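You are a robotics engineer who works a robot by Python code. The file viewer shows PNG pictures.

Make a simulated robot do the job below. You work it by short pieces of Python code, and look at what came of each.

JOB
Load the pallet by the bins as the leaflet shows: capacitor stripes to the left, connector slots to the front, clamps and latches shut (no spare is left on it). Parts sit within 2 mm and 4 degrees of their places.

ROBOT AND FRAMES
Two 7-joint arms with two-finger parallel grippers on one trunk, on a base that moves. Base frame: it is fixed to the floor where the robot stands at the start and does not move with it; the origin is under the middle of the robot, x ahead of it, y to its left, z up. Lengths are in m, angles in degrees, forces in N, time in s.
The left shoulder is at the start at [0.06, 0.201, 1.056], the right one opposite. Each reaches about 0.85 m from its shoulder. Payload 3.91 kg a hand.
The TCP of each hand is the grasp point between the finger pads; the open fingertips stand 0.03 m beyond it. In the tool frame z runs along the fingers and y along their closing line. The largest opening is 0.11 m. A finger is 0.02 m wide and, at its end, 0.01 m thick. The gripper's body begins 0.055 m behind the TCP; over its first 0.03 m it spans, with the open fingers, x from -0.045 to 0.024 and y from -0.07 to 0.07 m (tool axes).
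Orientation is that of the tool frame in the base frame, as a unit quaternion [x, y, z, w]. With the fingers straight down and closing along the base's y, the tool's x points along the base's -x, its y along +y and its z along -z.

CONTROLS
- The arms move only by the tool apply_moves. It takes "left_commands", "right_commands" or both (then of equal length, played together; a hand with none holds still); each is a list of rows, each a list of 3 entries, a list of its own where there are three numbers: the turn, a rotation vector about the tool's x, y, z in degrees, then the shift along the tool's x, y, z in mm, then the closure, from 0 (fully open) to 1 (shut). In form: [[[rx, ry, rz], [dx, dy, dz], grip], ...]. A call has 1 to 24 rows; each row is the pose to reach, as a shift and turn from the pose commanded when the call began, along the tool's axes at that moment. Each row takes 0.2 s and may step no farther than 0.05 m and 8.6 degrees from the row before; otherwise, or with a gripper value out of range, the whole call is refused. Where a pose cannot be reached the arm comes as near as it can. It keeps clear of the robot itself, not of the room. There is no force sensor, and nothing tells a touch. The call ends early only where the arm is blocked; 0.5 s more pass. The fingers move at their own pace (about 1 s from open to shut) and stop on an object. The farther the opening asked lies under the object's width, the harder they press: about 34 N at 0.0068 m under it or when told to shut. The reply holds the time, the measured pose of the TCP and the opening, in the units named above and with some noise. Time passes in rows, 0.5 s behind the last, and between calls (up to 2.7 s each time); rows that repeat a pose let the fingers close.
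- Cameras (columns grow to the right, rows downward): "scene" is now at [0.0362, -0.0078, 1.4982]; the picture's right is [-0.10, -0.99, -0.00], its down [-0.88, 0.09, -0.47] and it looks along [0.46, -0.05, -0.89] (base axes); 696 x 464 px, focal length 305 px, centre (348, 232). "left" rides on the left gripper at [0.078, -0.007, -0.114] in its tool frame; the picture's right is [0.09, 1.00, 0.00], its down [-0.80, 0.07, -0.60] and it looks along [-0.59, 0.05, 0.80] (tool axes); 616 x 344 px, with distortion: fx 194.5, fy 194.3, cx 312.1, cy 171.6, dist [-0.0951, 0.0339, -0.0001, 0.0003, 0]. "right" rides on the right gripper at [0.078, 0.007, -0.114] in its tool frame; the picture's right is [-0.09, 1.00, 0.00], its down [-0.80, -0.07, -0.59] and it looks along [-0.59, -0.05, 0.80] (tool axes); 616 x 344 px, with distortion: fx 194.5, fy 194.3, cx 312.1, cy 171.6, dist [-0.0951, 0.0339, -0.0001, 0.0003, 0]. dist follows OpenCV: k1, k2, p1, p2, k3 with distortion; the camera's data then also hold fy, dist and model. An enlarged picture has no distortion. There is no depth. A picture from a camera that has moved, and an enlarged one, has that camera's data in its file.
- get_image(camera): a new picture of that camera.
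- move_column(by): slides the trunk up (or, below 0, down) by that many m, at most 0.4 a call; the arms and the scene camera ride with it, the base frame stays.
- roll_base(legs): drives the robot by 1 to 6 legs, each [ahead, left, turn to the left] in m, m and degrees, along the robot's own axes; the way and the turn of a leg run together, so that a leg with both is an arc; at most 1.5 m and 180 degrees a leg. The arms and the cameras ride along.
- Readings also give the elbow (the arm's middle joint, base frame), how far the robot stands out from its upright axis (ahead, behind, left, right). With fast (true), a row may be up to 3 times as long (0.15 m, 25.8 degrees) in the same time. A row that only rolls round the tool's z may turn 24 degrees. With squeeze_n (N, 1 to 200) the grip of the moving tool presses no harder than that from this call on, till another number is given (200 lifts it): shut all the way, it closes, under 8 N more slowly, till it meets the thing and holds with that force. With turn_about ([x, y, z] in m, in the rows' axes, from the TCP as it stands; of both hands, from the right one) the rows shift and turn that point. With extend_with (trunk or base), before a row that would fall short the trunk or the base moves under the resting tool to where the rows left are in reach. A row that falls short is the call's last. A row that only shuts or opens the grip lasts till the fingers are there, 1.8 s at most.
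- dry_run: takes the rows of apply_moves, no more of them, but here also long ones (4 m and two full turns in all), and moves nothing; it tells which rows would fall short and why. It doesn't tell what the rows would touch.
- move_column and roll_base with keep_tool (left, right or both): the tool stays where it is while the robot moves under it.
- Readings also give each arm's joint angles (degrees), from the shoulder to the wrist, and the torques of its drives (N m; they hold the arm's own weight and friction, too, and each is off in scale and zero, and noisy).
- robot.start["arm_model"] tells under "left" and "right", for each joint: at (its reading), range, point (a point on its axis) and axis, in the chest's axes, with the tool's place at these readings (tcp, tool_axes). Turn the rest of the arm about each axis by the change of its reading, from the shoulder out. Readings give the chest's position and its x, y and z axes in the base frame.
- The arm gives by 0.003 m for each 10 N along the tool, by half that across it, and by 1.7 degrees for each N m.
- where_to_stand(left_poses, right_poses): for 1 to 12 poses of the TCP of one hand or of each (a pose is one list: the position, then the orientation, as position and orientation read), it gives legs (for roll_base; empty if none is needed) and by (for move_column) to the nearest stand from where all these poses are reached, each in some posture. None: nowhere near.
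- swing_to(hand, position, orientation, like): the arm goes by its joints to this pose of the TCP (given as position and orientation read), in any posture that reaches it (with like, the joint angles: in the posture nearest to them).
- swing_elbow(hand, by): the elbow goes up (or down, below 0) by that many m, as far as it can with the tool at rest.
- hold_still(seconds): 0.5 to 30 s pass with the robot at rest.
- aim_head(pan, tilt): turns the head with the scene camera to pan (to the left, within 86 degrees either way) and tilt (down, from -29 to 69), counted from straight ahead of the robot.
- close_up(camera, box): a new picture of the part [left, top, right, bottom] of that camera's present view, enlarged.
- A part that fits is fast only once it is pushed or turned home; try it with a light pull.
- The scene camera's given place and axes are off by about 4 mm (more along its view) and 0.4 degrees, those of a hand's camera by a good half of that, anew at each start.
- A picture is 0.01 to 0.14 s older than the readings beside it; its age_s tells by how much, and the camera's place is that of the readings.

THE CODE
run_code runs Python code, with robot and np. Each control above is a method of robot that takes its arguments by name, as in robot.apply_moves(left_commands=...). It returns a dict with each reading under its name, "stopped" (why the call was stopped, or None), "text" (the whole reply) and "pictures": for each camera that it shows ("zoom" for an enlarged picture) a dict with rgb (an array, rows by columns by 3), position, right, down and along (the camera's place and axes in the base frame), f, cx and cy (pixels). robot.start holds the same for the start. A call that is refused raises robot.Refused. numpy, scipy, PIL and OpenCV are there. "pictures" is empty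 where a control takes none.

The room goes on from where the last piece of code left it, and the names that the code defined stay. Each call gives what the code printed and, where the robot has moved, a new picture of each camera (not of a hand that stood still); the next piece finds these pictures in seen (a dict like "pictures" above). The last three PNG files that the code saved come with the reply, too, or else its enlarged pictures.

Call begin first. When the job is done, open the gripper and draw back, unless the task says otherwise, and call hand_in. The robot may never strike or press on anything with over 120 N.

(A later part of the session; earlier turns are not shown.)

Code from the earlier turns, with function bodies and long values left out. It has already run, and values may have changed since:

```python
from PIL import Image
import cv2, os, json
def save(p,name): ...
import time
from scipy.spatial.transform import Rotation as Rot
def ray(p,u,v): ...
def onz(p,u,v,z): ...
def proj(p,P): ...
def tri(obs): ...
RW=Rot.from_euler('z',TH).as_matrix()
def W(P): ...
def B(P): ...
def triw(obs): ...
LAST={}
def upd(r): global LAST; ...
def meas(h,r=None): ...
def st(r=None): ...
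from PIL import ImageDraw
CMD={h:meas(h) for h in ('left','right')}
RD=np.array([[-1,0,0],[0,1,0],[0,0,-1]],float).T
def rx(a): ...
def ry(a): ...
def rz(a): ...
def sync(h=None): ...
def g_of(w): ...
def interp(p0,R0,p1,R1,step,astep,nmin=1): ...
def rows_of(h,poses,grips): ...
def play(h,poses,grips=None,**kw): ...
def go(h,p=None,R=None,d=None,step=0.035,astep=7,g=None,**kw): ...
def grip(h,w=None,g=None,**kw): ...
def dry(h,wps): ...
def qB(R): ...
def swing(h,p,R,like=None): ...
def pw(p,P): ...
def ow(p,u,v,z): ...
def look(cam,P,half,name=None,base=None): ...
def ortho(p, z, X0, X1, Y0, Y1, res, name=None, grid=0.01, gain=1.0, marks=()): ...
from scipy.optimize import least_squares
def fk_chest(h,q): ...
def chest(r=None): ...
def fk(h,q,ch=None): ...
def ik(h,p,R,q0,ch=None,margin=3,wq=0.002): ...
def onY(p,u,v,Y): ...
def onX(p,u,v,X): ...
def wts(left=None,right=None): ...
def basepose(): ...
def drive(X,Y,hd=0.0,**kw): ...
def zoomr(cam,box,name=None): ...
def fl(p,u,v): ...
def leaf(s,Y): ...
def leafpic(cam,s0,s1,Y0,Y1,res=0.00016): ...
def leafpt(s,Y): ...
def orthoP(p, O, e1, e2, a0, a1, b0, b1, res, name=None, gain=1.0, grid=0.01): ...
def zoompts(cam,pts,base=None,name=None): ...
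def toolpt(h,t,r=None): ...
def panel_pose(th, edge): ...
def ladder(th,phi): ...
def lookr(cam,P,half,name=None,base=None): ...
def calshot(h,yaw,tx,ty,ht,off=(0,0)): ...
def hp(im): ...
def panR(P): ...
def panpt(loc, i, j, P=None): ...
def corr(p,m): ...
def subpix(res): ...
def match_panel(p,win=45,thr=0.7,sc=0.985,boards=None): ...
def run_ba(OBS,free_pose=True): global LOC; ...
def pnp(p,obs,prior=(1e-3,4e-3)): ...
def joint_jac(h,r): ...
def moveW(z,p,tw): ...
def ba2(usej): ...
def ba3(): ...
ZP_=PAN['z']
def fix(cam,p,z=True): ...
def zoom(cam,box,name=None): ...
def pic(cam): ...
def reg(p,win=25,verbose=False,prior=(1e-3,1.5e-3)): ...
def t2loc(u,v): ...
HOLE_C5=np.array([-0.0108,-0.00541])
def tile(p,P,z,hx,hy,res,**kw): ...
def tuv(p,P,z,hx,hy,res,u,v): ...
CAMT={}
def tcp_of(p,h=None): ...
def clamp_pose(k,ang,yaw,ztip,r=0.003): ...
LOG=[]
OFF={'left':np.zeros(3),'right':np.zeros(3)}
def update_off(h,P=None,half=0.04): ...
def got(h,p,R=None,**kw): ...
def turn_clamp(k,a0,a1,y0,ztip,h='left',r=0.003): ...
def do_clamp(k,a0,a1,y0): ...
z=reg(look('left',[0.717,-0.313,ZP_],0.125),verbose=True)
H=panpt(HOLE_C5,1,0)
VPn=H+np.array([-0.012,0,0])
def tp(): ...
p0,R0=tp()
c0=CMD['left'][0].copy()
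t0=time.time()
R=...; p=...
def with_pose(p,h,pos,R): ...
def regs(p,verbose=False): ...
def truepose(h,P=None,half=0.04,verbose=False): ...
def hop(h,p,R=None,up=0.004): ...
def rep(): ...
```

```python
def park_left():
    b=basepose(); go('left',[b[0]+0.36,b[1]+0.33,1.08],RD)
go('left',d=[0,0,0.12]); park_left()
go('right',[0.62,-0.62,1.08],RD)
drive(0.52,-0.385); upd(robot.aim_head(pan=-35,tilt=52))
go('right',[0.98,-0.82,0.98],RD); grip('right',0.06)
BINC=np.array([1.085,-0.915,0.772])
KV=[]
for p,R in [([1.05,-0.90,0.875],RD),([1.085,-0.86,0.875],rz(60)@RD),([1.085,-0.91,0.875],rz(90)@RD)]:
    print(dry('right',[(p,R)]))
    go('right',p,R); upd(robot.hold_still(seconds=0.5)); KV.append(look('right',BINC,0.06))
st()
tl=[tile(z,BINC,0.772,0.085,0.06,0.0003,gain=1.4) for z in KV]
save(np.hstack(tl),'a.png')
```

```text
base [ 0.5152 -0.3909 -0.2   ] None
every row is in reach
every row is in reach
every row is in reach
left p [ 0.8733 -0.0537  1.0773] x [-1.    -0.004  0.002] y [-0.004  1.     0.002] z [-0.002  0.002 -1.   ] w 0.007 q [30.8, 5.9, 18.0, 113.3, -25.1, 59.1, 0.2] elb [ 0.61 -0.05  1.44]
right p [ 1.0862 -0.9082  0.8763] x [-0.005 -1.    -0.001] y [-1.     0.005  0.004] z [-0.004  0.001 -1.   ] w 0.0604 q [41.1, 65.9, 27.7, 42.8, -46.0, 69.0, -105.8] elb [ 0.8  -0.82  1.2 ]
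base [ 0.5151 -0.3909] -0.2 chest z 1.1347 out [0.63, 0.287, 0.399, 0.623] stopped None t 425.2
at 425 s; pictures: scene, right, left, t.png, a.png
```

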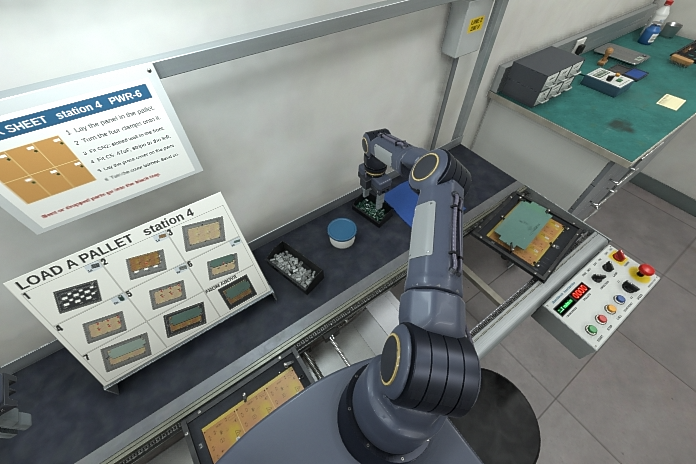

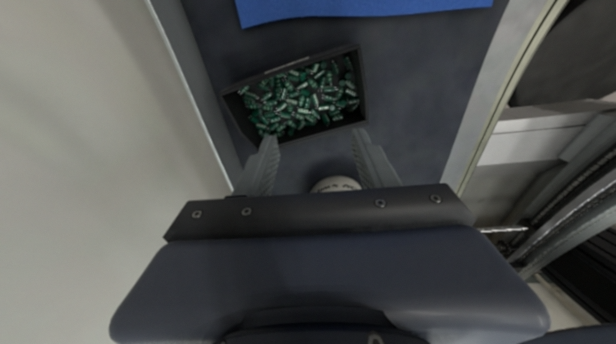

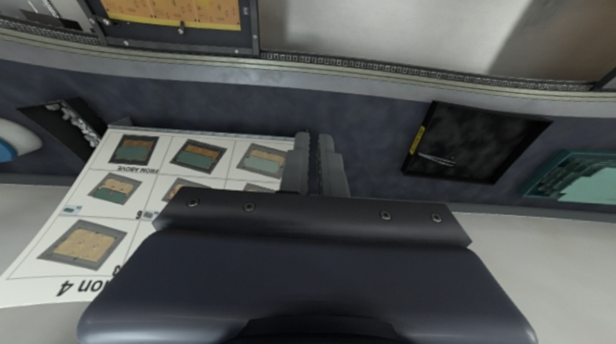

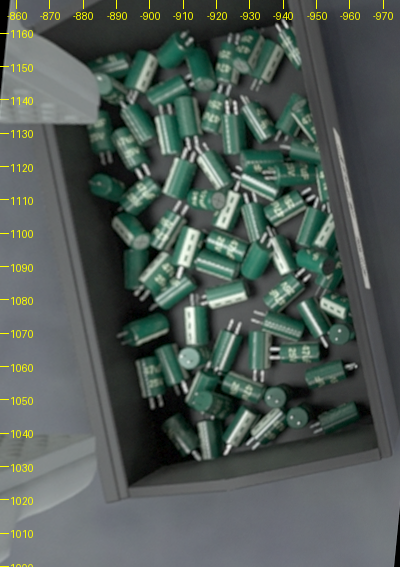

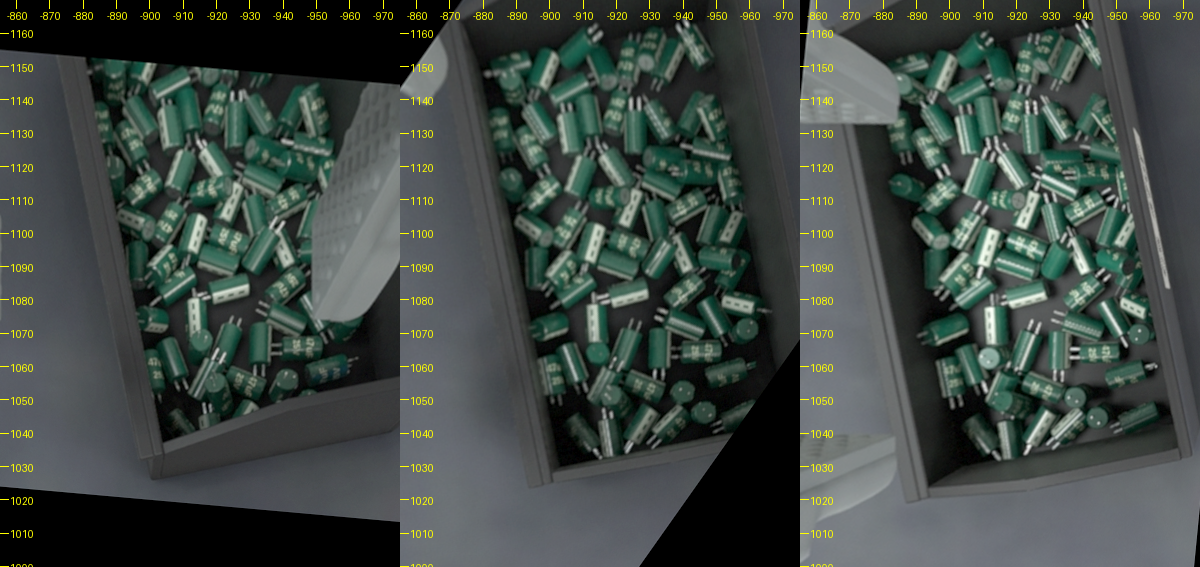

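```python
def tile(p,P,z,hx,hy,res,gain=1.0,grid=0.01,marks=()):
    return annot(ortho(p,z,P[0]-hx,P[0]+hx,P[1]-hy,P[1]+hy,res,None,gain=gain),P[0]+hx,P[1]+hy,res,grid,marks)
def annot(im,X1,Y1,res,grid=0.01,marks=()):
    I=Image.fromarray(im); D=ImageDraw.Draw(I); X0=X1-im.shape[0]*res; Y0=Y1-im.shape[1]*res
    if grid:
        for x in np.arange(np.ceil(X0/grid)*grid,X1,grid):
            v=(X1-x)/res; D.line([(0,v),(8,v)],fill=(255,255,0)); D.text((10,v-5),'%.0f'%(x*1000),fill=(255,255,0))
        for y in np.arange(np.ceil(Y0/grid)*grid,Y1,grid):
            u=(Y1-y)/res; D.line([(u,0),(u,8)],fill=(255,255,0)); D.text((u-10,10),'%.0f'%(y*1000),fill=(255,255,0))
    for m in marks:
        u=(Y1-m[1])/res; v=(X1-m[0])/res; D.line([(u-5,v),(u+5,v)],fill=(255,0,0)); D.line([(u,v-5),(u,v+5)],fill=(255,0,0))
    return np.array(I)
def cmdpose(z):
    h=z['cam']; pt,Rt=tcp_of(z); pm=meas(h)[0]
    return with_pose(z,h,0.25*pt+0.25*pm+0.5*CMD[h][0],Rt)
def ba_views(views,C,hx,hy,res=0.0002,ref=0,verbose=True):
    X1,Y1=C[0]+hx,C[1]+hy
    ims=[cv2.cvtColor(ortho(v,C[2],C[0]-hx,X1,C[1]-hy,Y1,res,None,gain=1.4),cv2.COLOR_RGB2GRAY) for v in views]
    pts=cv2.goodFeaturesToTrack(ims[ref],400,0.02,8,blockSize=5)[:,0].astype(int); r=11; s=26; tracks=[]
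    for u,v in pts:
        if not(r+s<u<ims[0].shape[1]-r-s-1 and r+s<v<ims[0].shape[0]-r-s-1): continue
        T=ims[ref][v-r:v+r+1,u-r:u+r+1]
        if T.min()==0: continue
        tr={ref:(u,v)}
        for n,im in enumerate(ims):
            if n==ref: continue
            m=subpix(cv2.matchTemplate(im[v-r-s:v+r+s+1,u-r-s:u+r+s+1],T,cv2.TM_CCOEFF_NORMED))
            if m and m[2]>0.86: tr[n]=(u+m[0]-s,v+m[1]-s)
        if len(tr)>=min(3,len(views)): tracks.append({n:pw(views[n],[X1-b*res,Y1-a*res,C[2]]) for n,(a,b) in tr.items()})
    N=len(views); UV=np.zeros((len(tracks),N,2)); M=np.zeros((len(tracks),N))
    for i,t in enumerate(tracks):
        for n in t: UV[i,n]=t[n]; M[i,n]=1
    def solve(vs):
        O=np.array([v['position'] for v in vs]); D=np.zeros((len(tracks),N,3))
        for n,v in enumerate(vs):
            d=np.outer((UV[:,n,0]-v['cx'])/v['f'],v['right'])+np.outer((UV[:,n,1]-v['cy'])/v.get('fy',v['f']),v['down'])+v['along']; D[:,n]=d/np.linalg.norm(d,axis=1)[:,None]
        Pm=(np.eye(3)-D[...,:,None]*D[...,None,:])*M[...,None,None]
        X=np.linalg.solve(Pm.sum(1),np.einsum('tnij,nj->ti',Pm,O)[...,None])[...,0]
        return X,np.einsum('tnij,tnj->tni',Pm,X[:,None]-O[None])
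    def f(x):
        d=x.reshape(N,6); X,e=solve([corr(v,dd) for v,dd in zip(views,d)])
        return np.r_[e[M>0].ravel()/8e-5,(d/np.array([7e-4]*3+[1e-3]*3)).ravel()]
    sol=least_squares(f,np.zeros(6*N),loss='soft_l1',f_scale=1,x_scale=1e-3,max_nfev=30)
    sol=least_squares(f,sol.x,loss='cauchy',f_scale=1.5,x_scale=1e-3,max_nfev=15)
    vs=[corr(v,dd) for v,dd in zip(views,sol.x.reshape(N,6))]; X,e=solve(vs)
    if verbose: print('tracks',len(tracks),M.sum(0),'med err mm',np.median(np.linalg.norm(e[M>0],axis=1))*1000,'shifts',np.abs(sol.x.reshape(N,6)[:,:3]).max(1)*1000)
    return vs,W(X)
def sweep(views,C,hx,hy,z0,z1,res=0.0002,dz=0.0004):
    zs=np.arange(z0,z1,dz); cost=[]; cols=[]
    nh=int(round(2*hx/res)); nw=int(round(2*hy/res)); XX=C[0]+hx-np.arange(nh)*res; YY=C[1]+hy-np.arange(nw)*res
    src=[]
    for v in views:
        g=(v['rgb']/255.).astype(np.float32)**(1/1.4); src.append(g)
    for z in zs:
        st_=[]
        for v,g in zip(views,src):
            cs=np.array([[0,0],[nw,0],[0,nh],[nw,nh]],np.float32); uv=pw(v,[[C[0]+hx-b*res,C[1]+hy-a*res,z] for a,b in cs]).astype(np.float32)
            st_.append(cv2.warpPerspective(g,cv2.getPerspectiveTransform(cs,uv),(nw,nh),flags=cv2.INTER_LINEAR|cv2.WARP_INVERSE_MAP,borderValue=(np.nan,)*3))
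        S=np.array(st_); 
        if not cost:
            gm=np.nanmean(S[:,nh//4:3*nh//4,nw//4:3*nw//4],axis=(1,2,3)); gm=gm.mean()/gm
        S=S*gm[:,None,None,None]; ok=~np.isnan(S[...,0]); n=np.maximum(ok.sum(0),1); S0=np.nan_to_num(S); mu=S0.sum(0)/n[...,None]
        c=(np.minimum(np.abs(S0-mu).mean(-1),0.12)*ok).sum(0)/np.maximum(n-0.8,0.2); c[n<2]=0.12
        cost.append(cv2.GaussianBlur(c.astype(np.float32),(0,0),4)); cols.append((np.clip(mu,0,1)*255).astype(np.uint8))
    cost=np.array(cost); k=cost.argmin(0); k=cv2.medianBlur(k.astype(np.uint8),5).astype(int)
    col=np.take_along_axis(np.array(cols),k[None,...,None],0)[0]
    return zs[k],col
def hshow(Hm,col,C,hx,hy,z0,z1,res=0.0002):
    hm=cv2.applyColorMap((np.clip((Hm-z0)/(z1-z0),0,1)*255).astype(np.uint8),cv2.COLORMAP_JET)[...,::-1]
    return np.hstack([annot(col,C[0]+hx,C[1]+hy,res),annot((hm*0.7+col*0.3).astype(np.uint8),C[0]+hx,C[1]+hy,res)])
grip('right',0.012)
BINC=np.array([1.092,-0.922,0.768])
KV=[]
for dx,dy in [(0,0),(-0.035,0),(0.025,0),(0,-0.03),(0,0.018)]:
    go('right',[1.09+dx,-0.862+dy,0.865],rz(90+8)@RD); upd(robot.hold_still(seconds=0.5))
    KV.append(cmdpose(zoompts('right',[BINC+rz(11.7)@np.array([a,b,0]) for a in (-0.062,0.062) for b in (-0.03,0.03)])))
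t0=time.time(); KV2,Xs=ba_views(KV,BINC,0.07,0.045); print(np.percentile(Xs[:,2],[2,10,50,90,98]))
Hm,col=sweep(KV2,BINC,0.075,0.05,0.755,0.785); print(time.time()-t0)
save(hshow(Hm,col,BINC,0.075,0.05,0.758,0.782),'a.png')
```

```text
tracks 283 [283. 256. 277. 242. 238.] med err mm 0.00011746192419571148 shifts [ 0.3705 35.3135 23.8288 24.24   14.9958]
[0.9789 0.9789 0.9789 0.9789 0.9789]
19.7747220993042
at 433 s; pictures: scene, right, a.png
```

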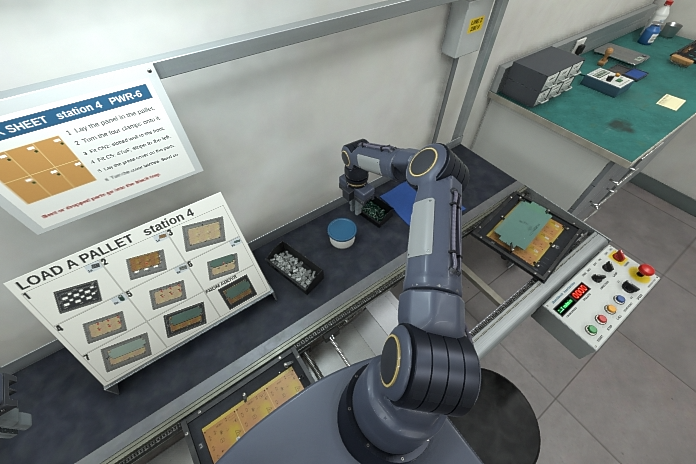

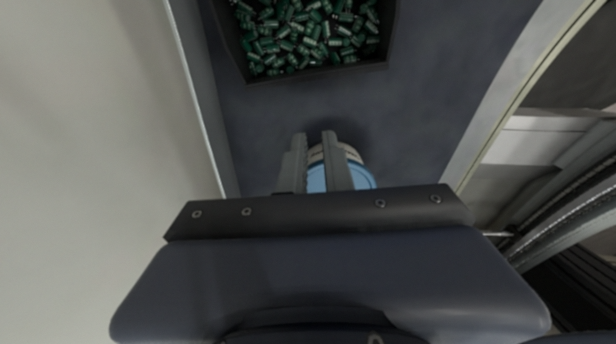

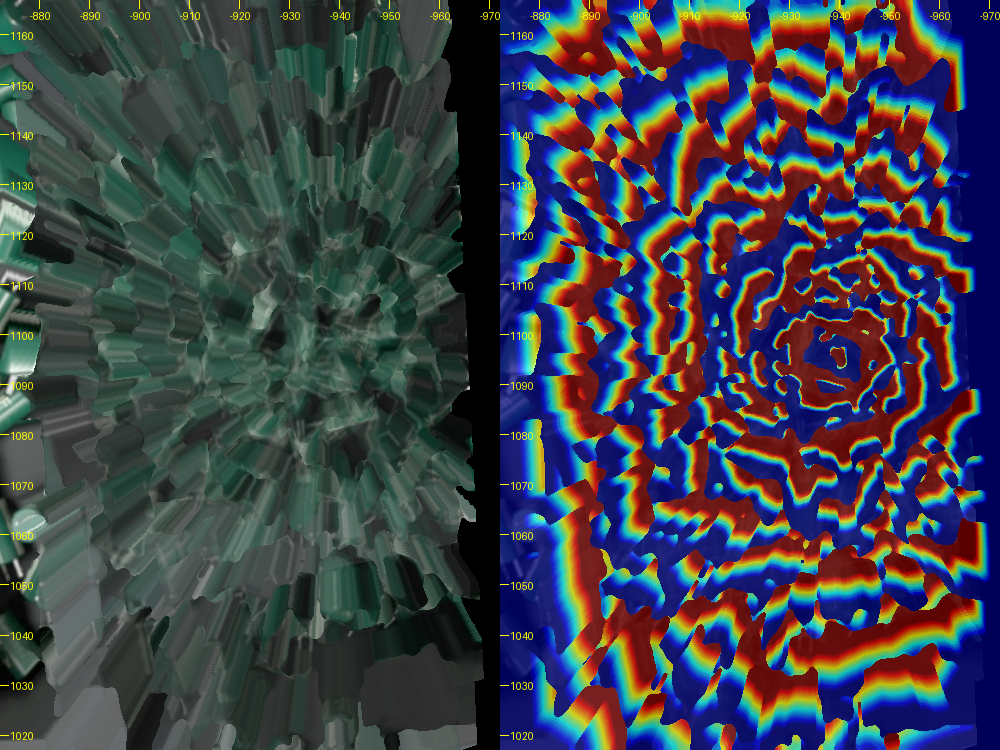

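```python
def ba_views(views,C,hx,hy,res=0.0002,ref=0,verbose=True,s=26,thr=0.86):
    X1,Y1=C[0]+hx,C[1]+hy
    ims=[cv2.cvtColor(ortho(v,C[2],C[0]-hx,X1,C[1]-hy,Y1,res,None,gain=1.4),cv2.COLOR_RGB2GRAY) for v in views]
    pts=cv2.goodFeaturesToTrack(ims[ref],400,0.02,8,blockSize=5)[:,0].astype(int); r=11; tracks=[]
    for u,v in pts:
        if not(r+s<u<ims[0].shape[1]-r-s-1 and r+s<v<ims[0].shape[0]-r-s-1): continue
        T=ims[ref][v-r:v+r+1,u-r:u+r+1]
        if T.min()==0: continue
        tr={ref:(u,v)}
        for n,im in enumerate(ims):
            if n==ref: continue
            m=subpix(cv2.matchTemplate(im[v-r-s:v+r+s+1,u-r-s:u+r+s+1],T,cv2.TM_CCOEFF_NORMED))
            if m and m[2]>thr: tr[n]=(u+m[0]-s,v+m[1]-s)
        if len(tr)>=min(3,len(views)): tracks.append({n:pw(views[n],[X1-b*res,Y1-a*res,C[2]]) for n,(a,b) in tr.items()})
    N=len(views); UV=np.zeros((len(tracks),N,2)); M=np.zeros((len(tracks),N))
    for i,t in enumerate(tracks):
        for n in t: UV[i,n]=t[n]; M[i,n]=1
    def solve(vs):
        O=np.array([v['position'] for v in vs]); D=np.zeros((len(tracks),N,3))
        for n,v in enumerate(vs):
            d=np.outer((UV[:,n,0]-v['cx'])/v['f'],v['right'])+np.outer((UV[:,n,1]-v['cy'])/v.get('fy',v['f']),v['down'])+v['along']; D[:,n]=d/np.linalg.norm(d,axis=1)[:,None]
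        Pm=(np.eye(3)-D[...,:,None]*D[...,None,:])*M[...,None,None]
        X=np.linalg.solve(Pm.sum(1),np.einsum('tnij,nj->ti',Pm,O)[...,None])[...,0]; V=X[:,None]-O[None]
        return X,np.einsum('tnij,tnj->tni',Pm,V/np.linalg.norm(V,axis=2,keepdims=True))*0.2
    x=np.zeros(6*N); wt=np.ones(len(tracks))
    def f(x):
        d=x.reshape(N,6); X,e=solve([corr(v,dd) for v,dd in zip(views,d)])
        return np.r_[(e*wt[:,None,None])[M>0].ravel()/2e-4,(d/np.array([6e-4]*3+[1e-3]*3)).ravel()]
    for sg in (8e-4,3e-4,1.5e-4,1e-4):
        X,e=solve([corr(v,dd) for v,dd in zip(views,x.reshape(N,6))]); en=np.linalg.norm(e,axis=2).max(1); wt=1/(1+(en/sg)**2)
        x=least_squares(f,x,x_scale=1e-3,max_nfev=3).x
    vs=[corr(v,dd) for v,dd in zip(views,x.reshape(N,6))]; X,e=solve(vs); good=np.linalg.norm(e,axis=2).max(1)<2.5e-4
    if verbose: print('tracks',len(tracks),good.sum(),M.sum(0),'med err mm',np.median(np.linalg.norm(e[M>0],axis=1))*1000,'shifts',np.abs(x.reshape(N,6)[:,:3]).max(1)*1000)
    return vs,W(X[good])
KV2,Xs=ba_views(KV,BINC,0.07,0.045); print(np.percentile(Xs[:,2],[2,10,50,90,98]))
Hm,col=sweep(KV2,BINC,0.075,0.05,0.757,0.787)
save(hshow(Hm,col,BINC,0.075,0.05,0.760,0.784),'a.png')
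```

```text
tracks 283 273 [283. 256. 277. 242. 238.] med err mm 0.03864674926001655 shifts [0.7167 0.6182 0.4083 0.5358 0.2709]
[0.7736 0.7744 0.7761 0.7789 0.7803]
at 433 s; pictures: a.png
```

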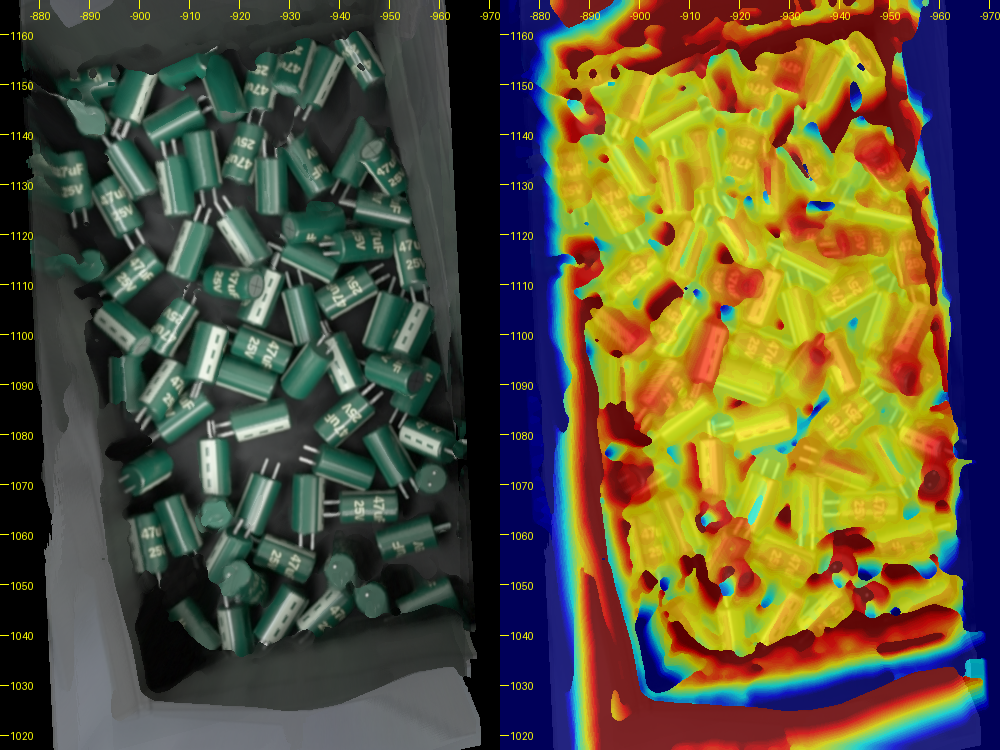

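```python
C1_=np.array([1.056,-0.935,0.778]); KA=[]
for p,R in [([1.056,-0.875,0.86],rz(98)@RD),([1.02,-0.89,0.86],rz(98)@RD),([1.09,-0.89,0.86],rz(98)@RD),([1.056,-0.93,0.86],rz(98)@RD),([1.06,-0.93,0.86],rz(20)@RD)]:
    go('right',p,R); upd(robot.hold_still(seconds=0.5)); KA.append(cmdpose(look('right',C1_,0.03)))
KA2,Xs=ba_views(KA,C1_,0.035,0.04,res=0.00015,s=30,thr=0.8); print(np.percentile(Xs[:,2],[2,10,50,90,98]))
save(np.vstack([np.hstack([tile(KA2[i],C1_,0.781,0.024,0.03,0.00012,gain=1.5,grid=0.005) for i in r]) for r in ((0,2),(3,4))]),'a.png')
```

```text
tracks 155 97 [155. 148. 145. 108.  85.] med err mm 0.09813915070869389 shifts [0.8302 0.4435 0.2181 0.3691 0.3133]
[0.7738 0.7747 0.7764 0.7777 0.7824]
at 441 s; pictures: scene, right, a.png
```

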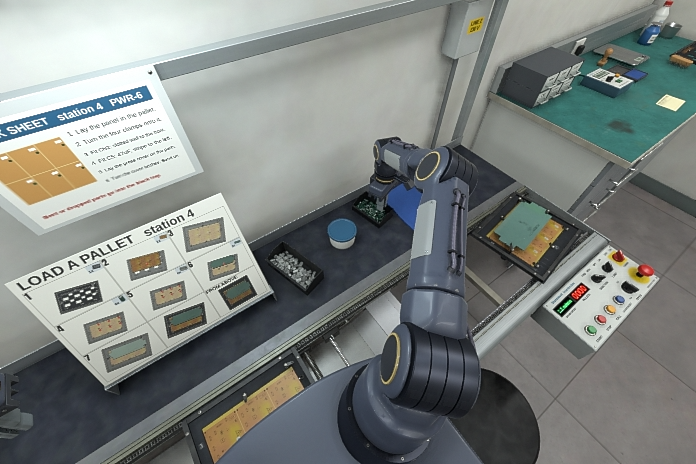

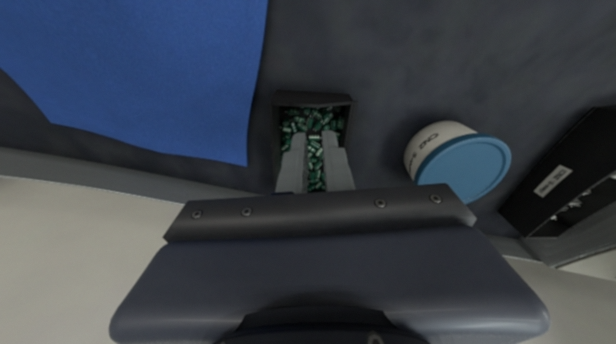

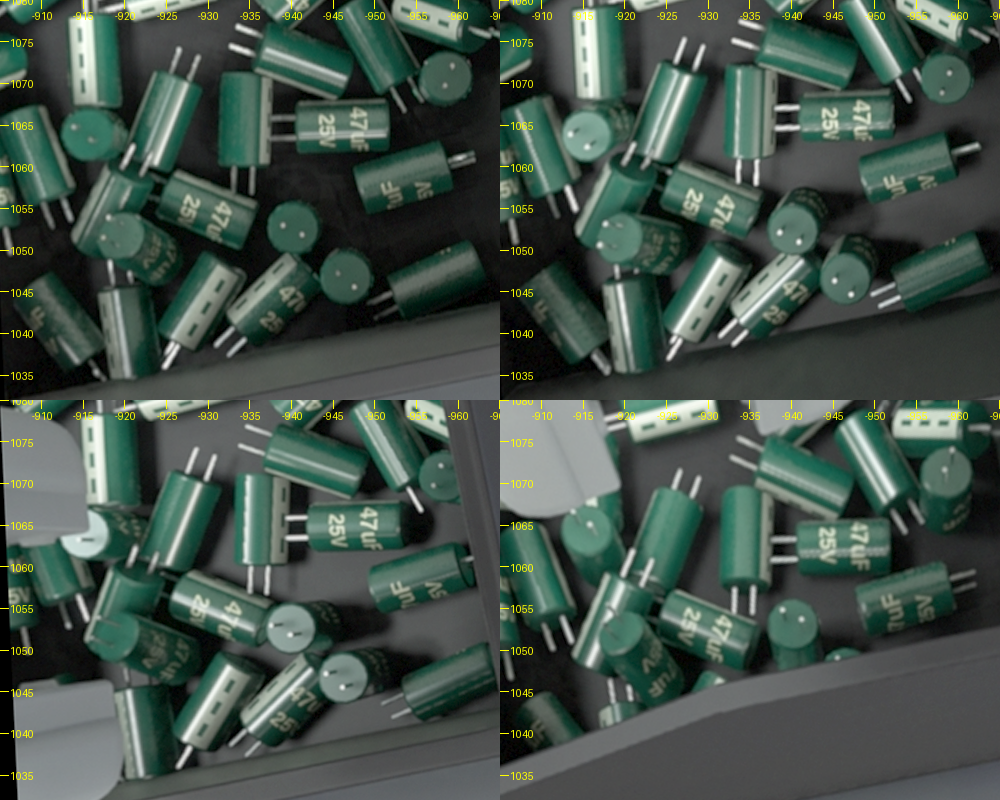

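```python
WV=[]
for p,R in [([1.06,-0.90,0.92],rz(10)@RD),([1.10,-0.90,0.92],rz(90)@RD)]:
    go('right',p,R); upd(robot.hold_still(seconds=0.5)); WV.append(cmdpose(look('right',[1.09,-0.922,0.80],0.075)))
CW=np.array([1.09,-0.922])
save(np.hstack([tile(z,CW,0.805,0.085,0.06,0.00025,gain=1.8) for z in WV]),'a.png')
for nm,a,b,c,d in [('U1',(293,227),(293,229),(291,228),(293,224)),('U2',(346,276),(345,277),(342,276),None),('U3',(87,135),(87,135),(85,132),(87,134)),('U4',(445,77),(446,78),(443,76),(445,72)),('U5',(121,237),(119,238),(115,237),(123,237))]:
    print(nm,triw([tuv(KA2[i],C1_,0.781,0.024,0.03,0.00012,*x) for i,x in zip((0,2,3,4),(a,b,c,d)) if x]))
```

```text
U1 (array([ 1.0528, -0.9402,  0.782 ]), [0.0001, 0.0, 0.0001, 0.0])
U2 (array([ 1.047 , -0.9465,  0.7823]), [0.0, 0.0001, 0.0001])
U3 (array([ 1.0639, -0.9155,  0.7813]), [0.0001, 0.0001, 0.0003, 0.0001])
U4 (array([ 1.0708, -0.9584,  0.7822]), [0.0001, 0.0001, 0.0, 0.0001])
U5 (array([ 1.0515, -0.9196,  0.7818]), [0.0001, 0.0001, 0.0004, 0.0004])
at 446 s; pictures: scene, right, a.png
```

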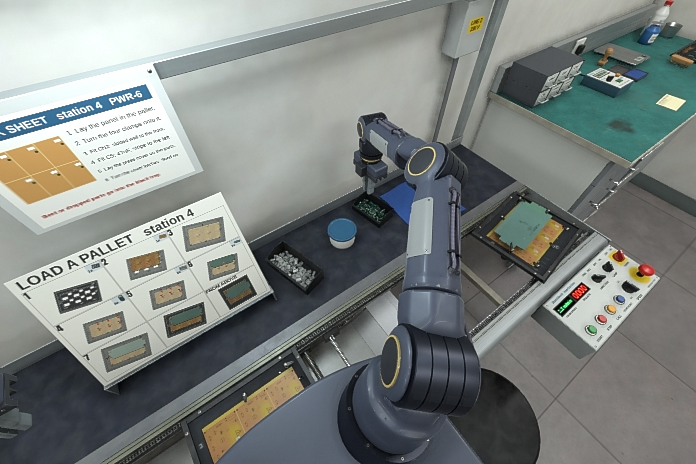

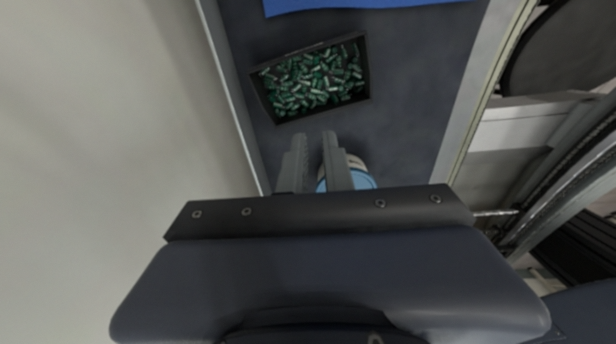

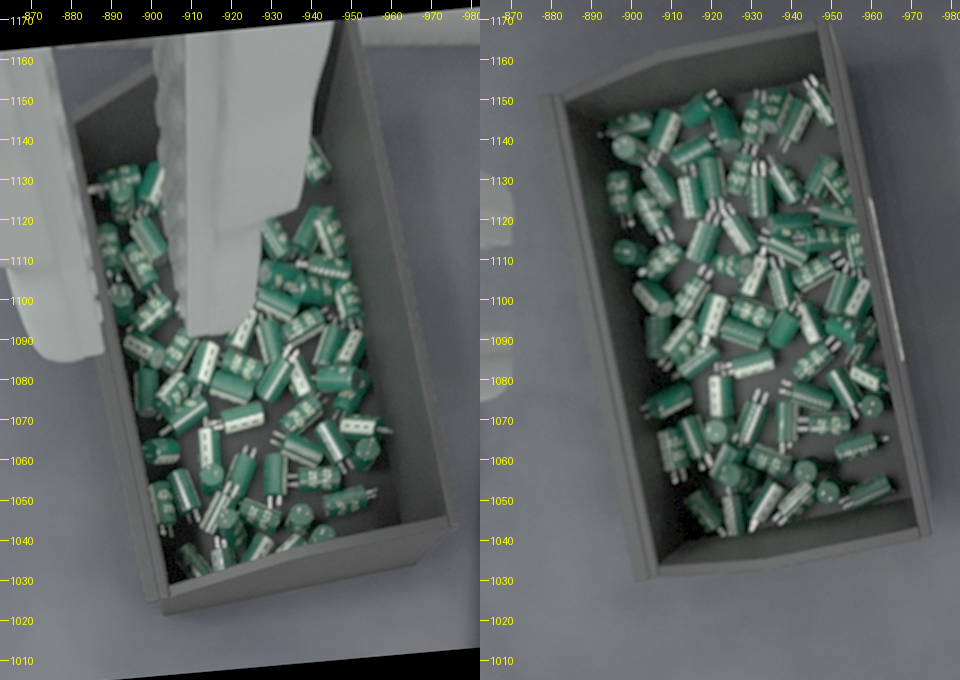

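```python
for nm,a,b in [('front-left outer',(146,601),(636-480,581)),('front-right outer',(457,524),(930-480,535)),('front-left inner',(169,588),(658-480,567)),('front kink inner',(305,548),(790-480,549))]:
    print(nm,triw([tuv(WV[0],CW,0.805,0.085,0.06,0.00025,*a),tuv(WV[1],CW,0.805,0.085,0.06,0.00025,*b)]))
def pickpose(G,yaw,tilt,t):
    # G: world point that shall lie at tool point t
    R=rz(yaw)@ry(-tilt)@RD
    return np.array(G)-R@np.array(t),R
grip('right',0.0105)
U1=np.array([1.0528,-0.9402,0.782])
p,R=pickpose(U1-[0,0,0.0042],23,0,[0.0072,0,0.03]); print(p)
go('right',p+[0,0,0.07],R); go('right',p+[0,0,0.04],R,step=0.015); upd(robot.hold_still(seconds=0.5))
z=lookr('right',U1+[0,0,0.015],0.026,'a.png'); print(np.array([615,345])-pw(z,U1))
```

```text
front-left outer (array([ 1.0267, -0.8979,  0.7949]), [0.0002, 0.0002])
front-right outer (array([ 1.0425, -0.9746,  0.8105]), [0.0, 0.0])
front-left inner (array([ 1.0303, -0.9037,  0.7948]), [0.0004, 0.0004])
front kink inner (array([ 1.0379, -0.9389,  0.8043]), [0.0006, 0.0006])
[ 1.0594 -0.9374  0.8078]
[307.3952 205.5591]
at 451 s; pictures: scene, right, a.png
```

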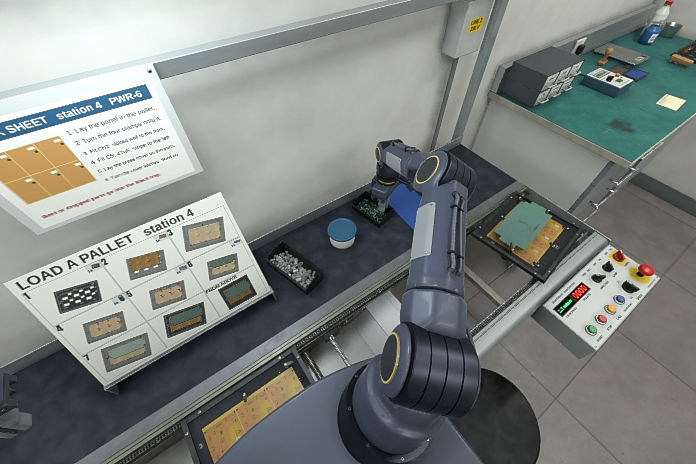

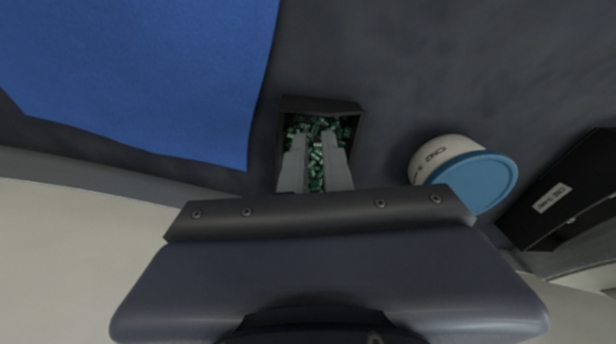

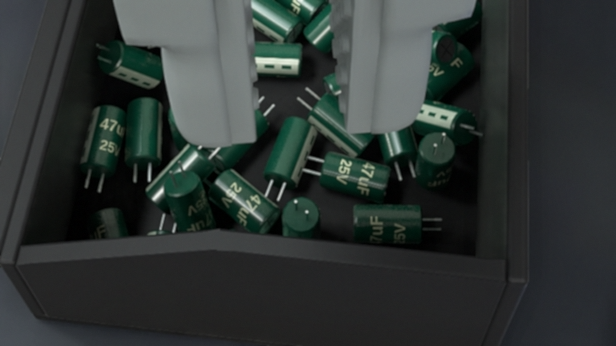

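```python
go('right',d=[0,0,0.05])
FT={}; tl=[]
for h in ('left','right'):
    row=[]
    for w in (0.10,0.012):
        wm=grip(h,w); upd(robot.hold_still(seconds=0.5)); wm=LAST[h+'_width']; p=pic(h); pt,Rt=tcp_of(p)
        for s in (1,-1):
            P=pt+Rt@np.array([0.01,s*wm/2,0.03]); c=pw(p,P)
            z=zoom(h,[c[0]-51,c[1]-28.6,c[0]+51,c[1]+28.6]); uv=pw(z,P); u0,v0=int(uv[0])-30,int(uv[1])-30
            FT[h,w,s]=(z,wm,u0,v0)
            im=cv2.resize(z['rgb'][v0:v0+60,u0:u0+60],(240,240),interpolation=cv2.INTER_CUBIC); im=(255*(im/255.)**0.6).astype(np.uint8)
            cv2.drawMarker(im,(int((uv[0]-u0+.5)*4),int((uv[1]-v0+.5)*4)),(255,0,0),cv2.MARKER_CROSS,10); row.append(im)
    tl.append(np.hstack(row))
save(np.vstack(tl),'a.png'); print({k:v[1] for k,v in FT.items()})
```

```text
{('left', 0.1, 1): 0.1006, ('left', 0.1, -1): 0.1006, ('left', 0.012, 1): 0.0124, ('left', 0.012, -1): 0.0124, ('right', 0.1, 1): 0.1001, ('right', 0.1, -1): 0.1001, ('right', 0.012, 1): 0.0118, ('right', 0.012, -1): 0.0118}
at 463 s; pictures: scene, right, left, a.png
```

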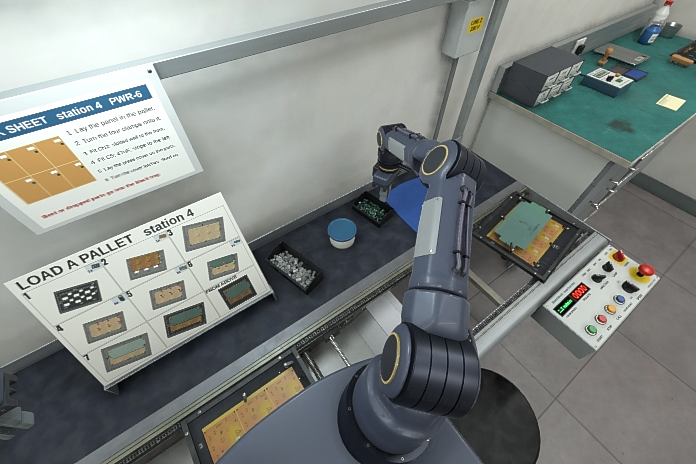

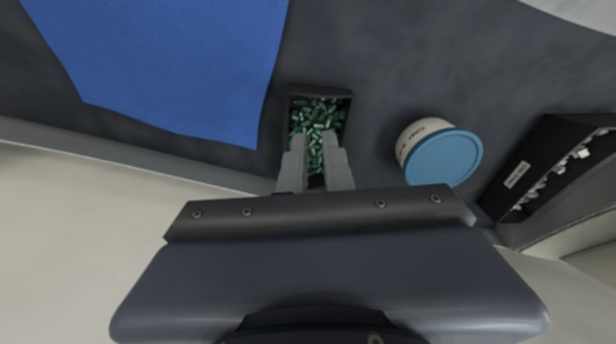

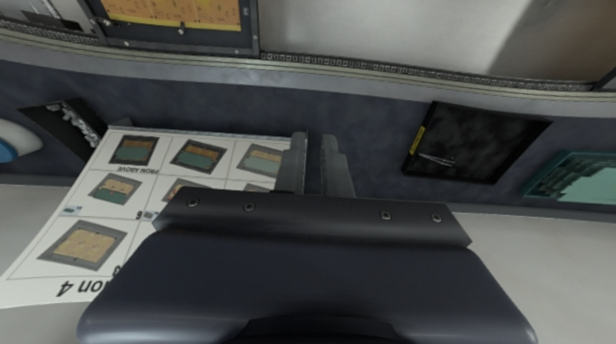

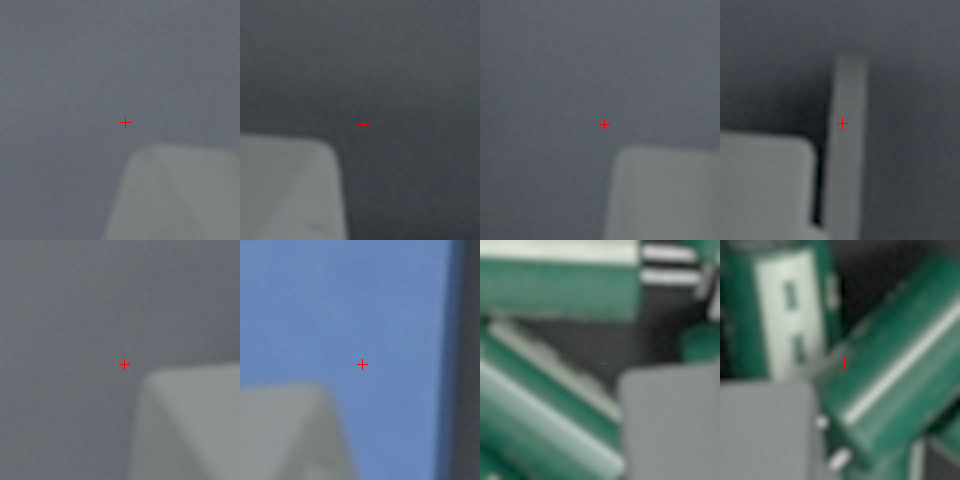

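```python
CAMT['left'][0][1]+=0.00022; CAMT['right'][0][1]+=0.00027
grip('right',0.0105)
p,R=pickpose(U1-[0,0,0.0042],23,0,[0.0072,0,0.03]); PK=(p,R)
go('right',p+[0,0,0.04],R); go('right',p+[0,0,0.014],R,step=0.008); upd(robot.hold_still(seconds=0.5))
def zoomc(cam,P,name=None,half=28.6):
    p=pic(cam); c=pw(p,P); H,Wd=p['rgb'].shape[:2]; hw=half*Wd/H
    c=np.clip(c,[hw,half],[Wd-hw,H-half])
    z=zoom(cam,[c[0]-hw,c[1]-half,c[0]+hw,c[1]+half])
    if name: save(z['rgb'][::-1,::-1] if cam!='scene' else z['rgb'],name)
    return z
Zc=zoomc('right',U1)
def toolview(z,P,zz,half=0.016,res=0.00006,w=None,gain=1.5,dz=None):
    # top view on plane z=zz with the footprints of the fingertips
    h=z['cam']; pt,Rt=tcp_of(z); w=LAST[h+'_width'] if w is None else w
    im=tile(z,P,zz,half,half*1.3,res,gain=gain,grid=0.005); I=Image.fromarray(im); D=ImageDraw.Draw(I)
    for s in (1,-1):
        Q=[pt+Rt@np.array([x,s*y,0.03]) for x,y in [(0.01,w/2),(0.01,w/2+0.0075),(-0.01,w/2+0.0075),(-0.01,w/2),(0.01,w/2)]]
        D.line([((P[1]+half*1.3-q[1])/res,(P[0]+half-q[0])/res) for q in Q],fill=(255,0,255))
    return np.array(I)
save(toolview(Zc,U1,0.782),'a.png'); print(tcp_of(Zc)[0]-CMD['right'][0])
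```

```text
[-0.0003 -0.0003 -0.0018]
at 466 s; pictures: scene, right, a.png
```

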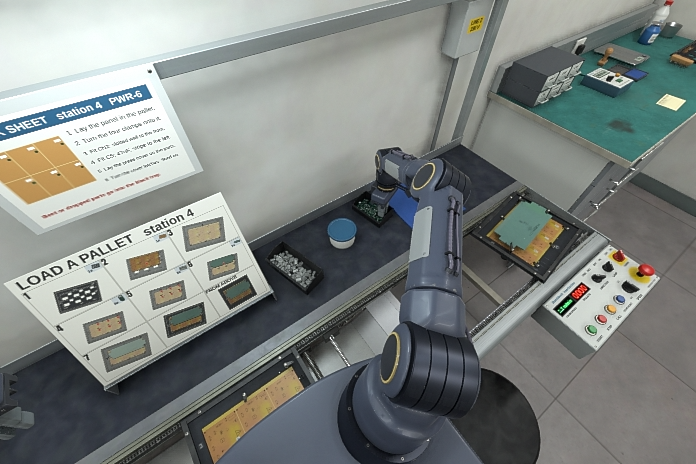

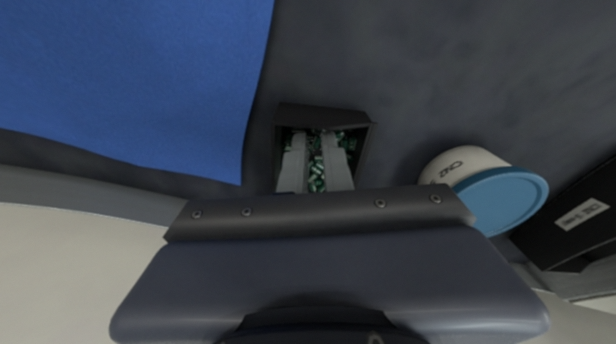

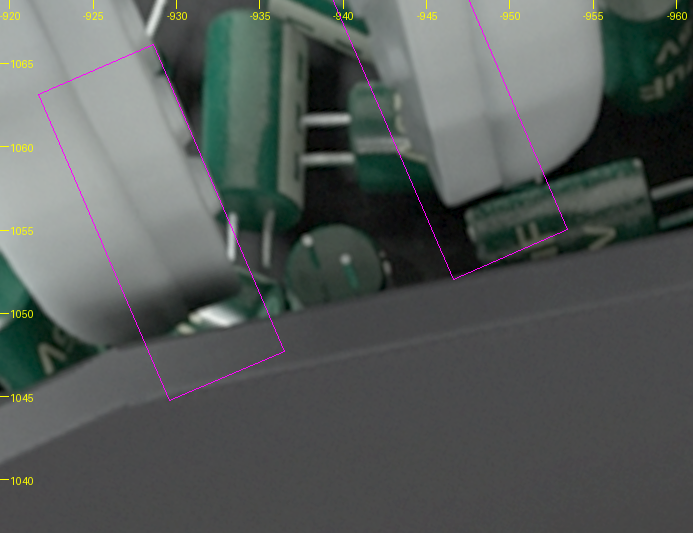

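```python
p,R=PK; p=p+np.array([0.0001,0.001,0])
go('right',p+[0,0,0.012],R); go('right',p,R,step=0.002); print(meas('right')[0]-p)
zoomc('right',U1,'a.png')
print(grip('right',0.0,squeeze_n=10))
go('right',d=[0,0,0.012],step=0.003); go('right',d=[0,0,0.06],step=0.012); print(LAST['right_width'])
zoomc('right',toolpt('right',[0.005,0,0.03]),'b.png')
```

```text
[-0.0011 -0.0006  0.0005]
0.0052
0.0055
at 472 s; pictures: scene, right, a.png, b.png
```

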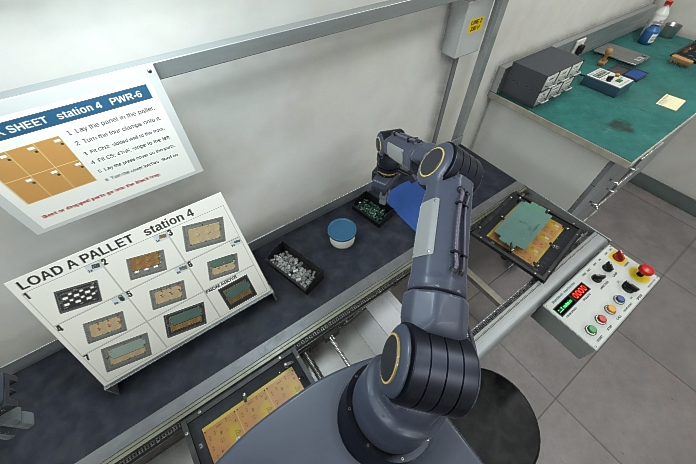

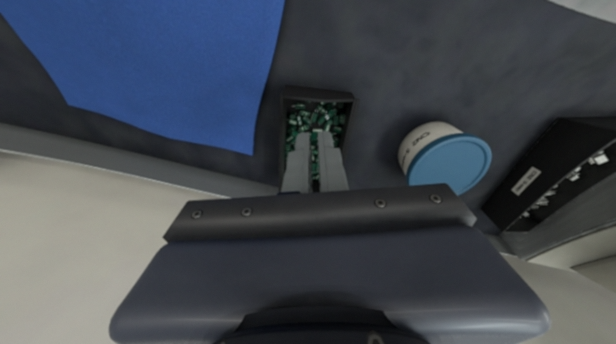

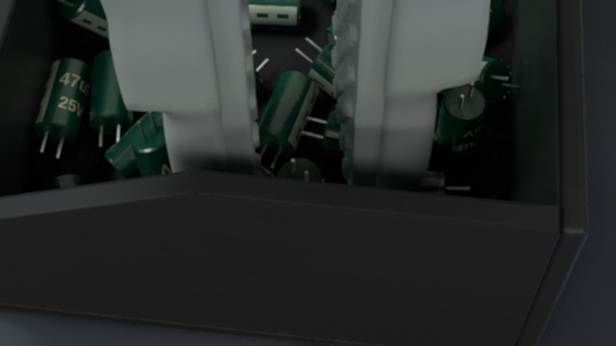

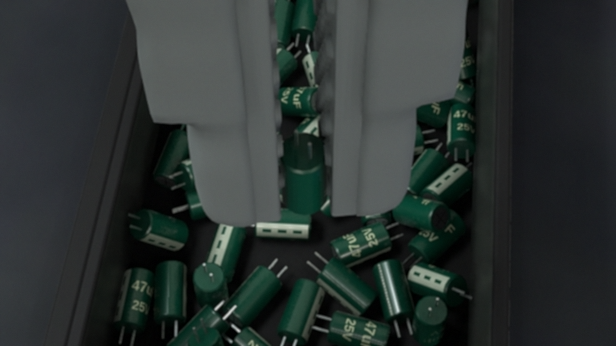

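```python
go('right',[0.98,-0.82,1.02],RD); go('right',[0.88,-0.72,1.08],RD)
drive(0.24,-0.31); upd(robot.aim_head(pan=0,tilt=60))
H0=np.array([0.70,-0.31,0.95])
RR=rx(90)@RD; RL=rx(-90)@RD
print(dry('right',[(H0-RR[:,2]*0.03,RR)]),dry('left',[(H0-RL[:,2]*0.08,RL)]))
go('right',H0-RR[:,2]*0.03,RR); go('left',H0-RL[:,2]*0.08,RL); st()
def rolled(R,a): return R@rz(a)
zl=zoomc('left',H0,'a.png'); zr=zoomc('right',H0,'b.png'); zs=zoomc('scene',H0,'c.png',half=38)
```

```text
base [ 0.2406 -0.3016 -0.6   ] None
every row is in reach every row is in reach
left p [ 0.6999 -0.2292  0.9508] x [-1.     0.005  0.003] y [-0.003 -0.001 -1.   ] z [-0.005 -1.     0.001] w 0.0124 q [47.1, 74.0, 39.2, 93.3, 29.6, 56.0, -46.8] elb [0.52 0.15 1.14]
right p [ 0.6979 -0.338   0.9489] x [-1.    -0.004 -0.003] y [-0.003  0.001  1.   ] z [-0.004  1.    -0.001] w 0.0055 q [45.5, 79.8, 44.8, 94.1, 24.4, 48.5, -43.2] elb [ 0.53 -0.75  1.11]
base [ 0.2407 -0.3016] -0.6 chest z 1.1347 out [0.521, 0.287, 0.537, 0.524] stopped None t 485.4
at 485 s; pictures: scene, right, left, a.png, b.png, c.png
```

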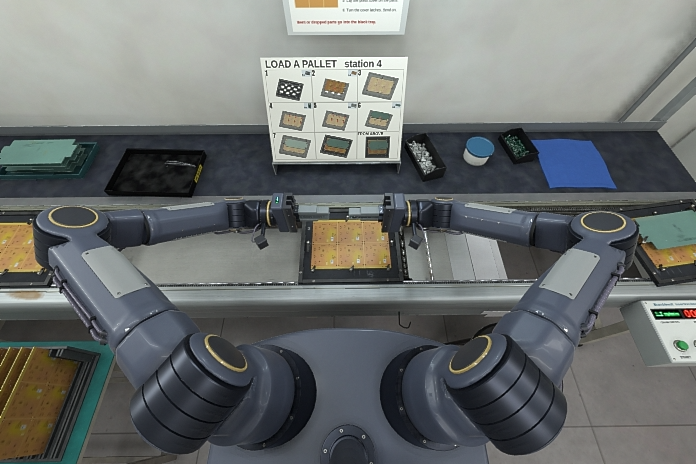

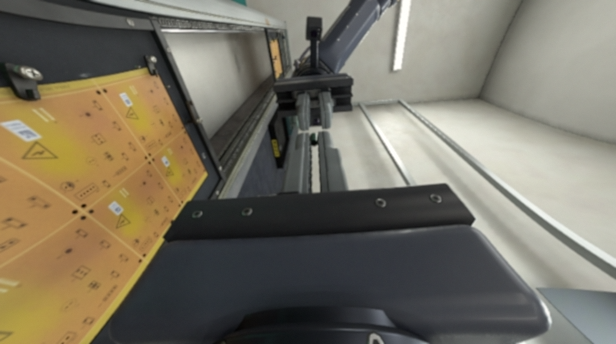

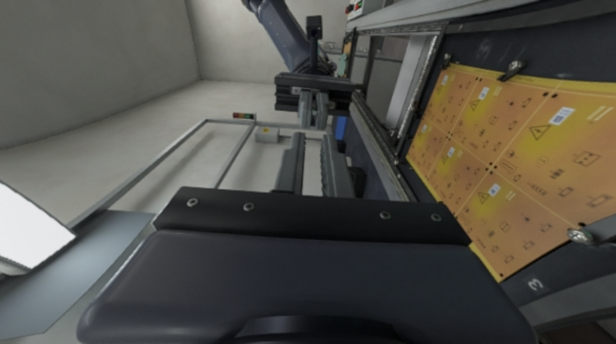

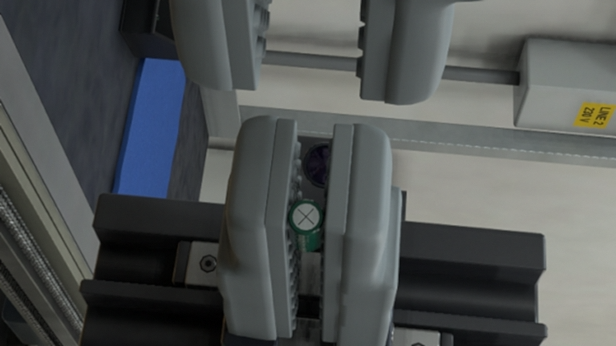

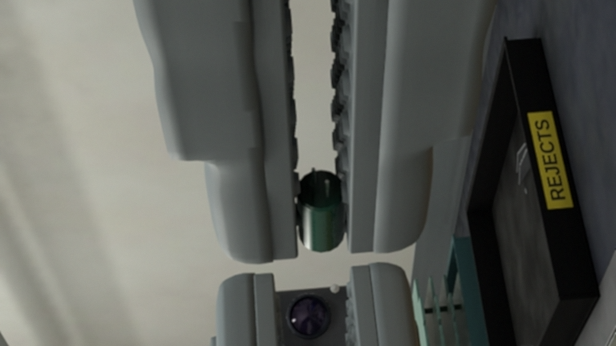

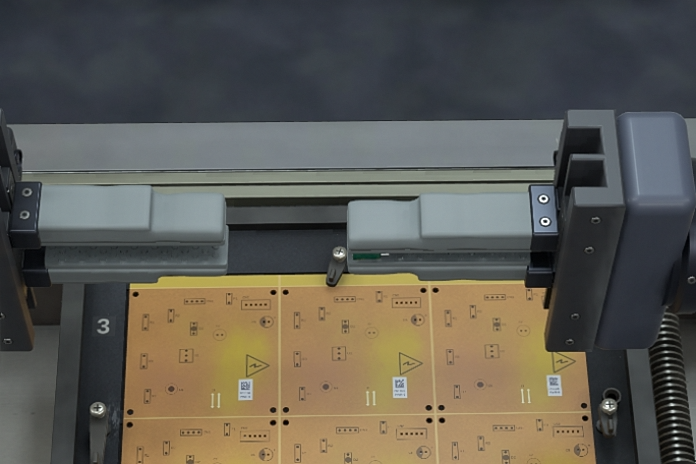

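```python
STG=np.array([0.672,-0.30,ZP_])
go('left',[0.70,-0.15,0.98],RL); go('right',[0.68,-0.36,0.95],RD)
RSt=rz(90)@RD
go('right',STG+[0,-0.007,0.06],RSt); update_off('right',STG,0.04); print(OFF)
ROBS=rx(-38)@rz(-90)@RD
go('left',[0.672,-0.12,0.92],ROBS); go('left',[0.672,-0.175,0.84],ROBS); st()
got('right',STG+[0,0.007,0.036],RSt,step=0.008); pt,Rt,z=update_off('right',STG,0.04); print(pt)
zoomc('left',STG+[0,0,0.008],'a.png'); zoomc('right',STG+[0,0,0.008],'b.png')
```

```text
{'left': array([ 0.0004,  0.0008, -0.0015]), 'right': array([-0.    ,  0.0008, -0.0003])}
left p [ 0.6717 -0.1758  0.8416] x [ 0.003  0.788 -0.616] y [ 1.    -0.002  0.001] z [-0.    -0.616 -0.788] w 0.0124 q [39.1, 61.7, 31.6, 104.8, -25.0, 26.4, -87.7] elb [0.53 0.13 1.22]
right p [ 0.6719 -0.3076  0.8187] x [ 0.003 -1.     0.003] y [-1.    -0.003 -0.005] z [ 0.005 -0.003 -1.   ] w 0.0055 q [-22.6, 67.8, -0.5, 95.7, -39.2, 30.0, -31.8] elb [ 0.58 -0.44  1.29]
base [ 0.2407 -0.3016] -0.6 chest z 1.1342 out [0.491, 0.287, 0.516, 0.292] stopped None t 498.5
[ 0.6717 -0.2934  0.7954]
at 500 s; pictures: scene, right, left, a.png, b.png
```

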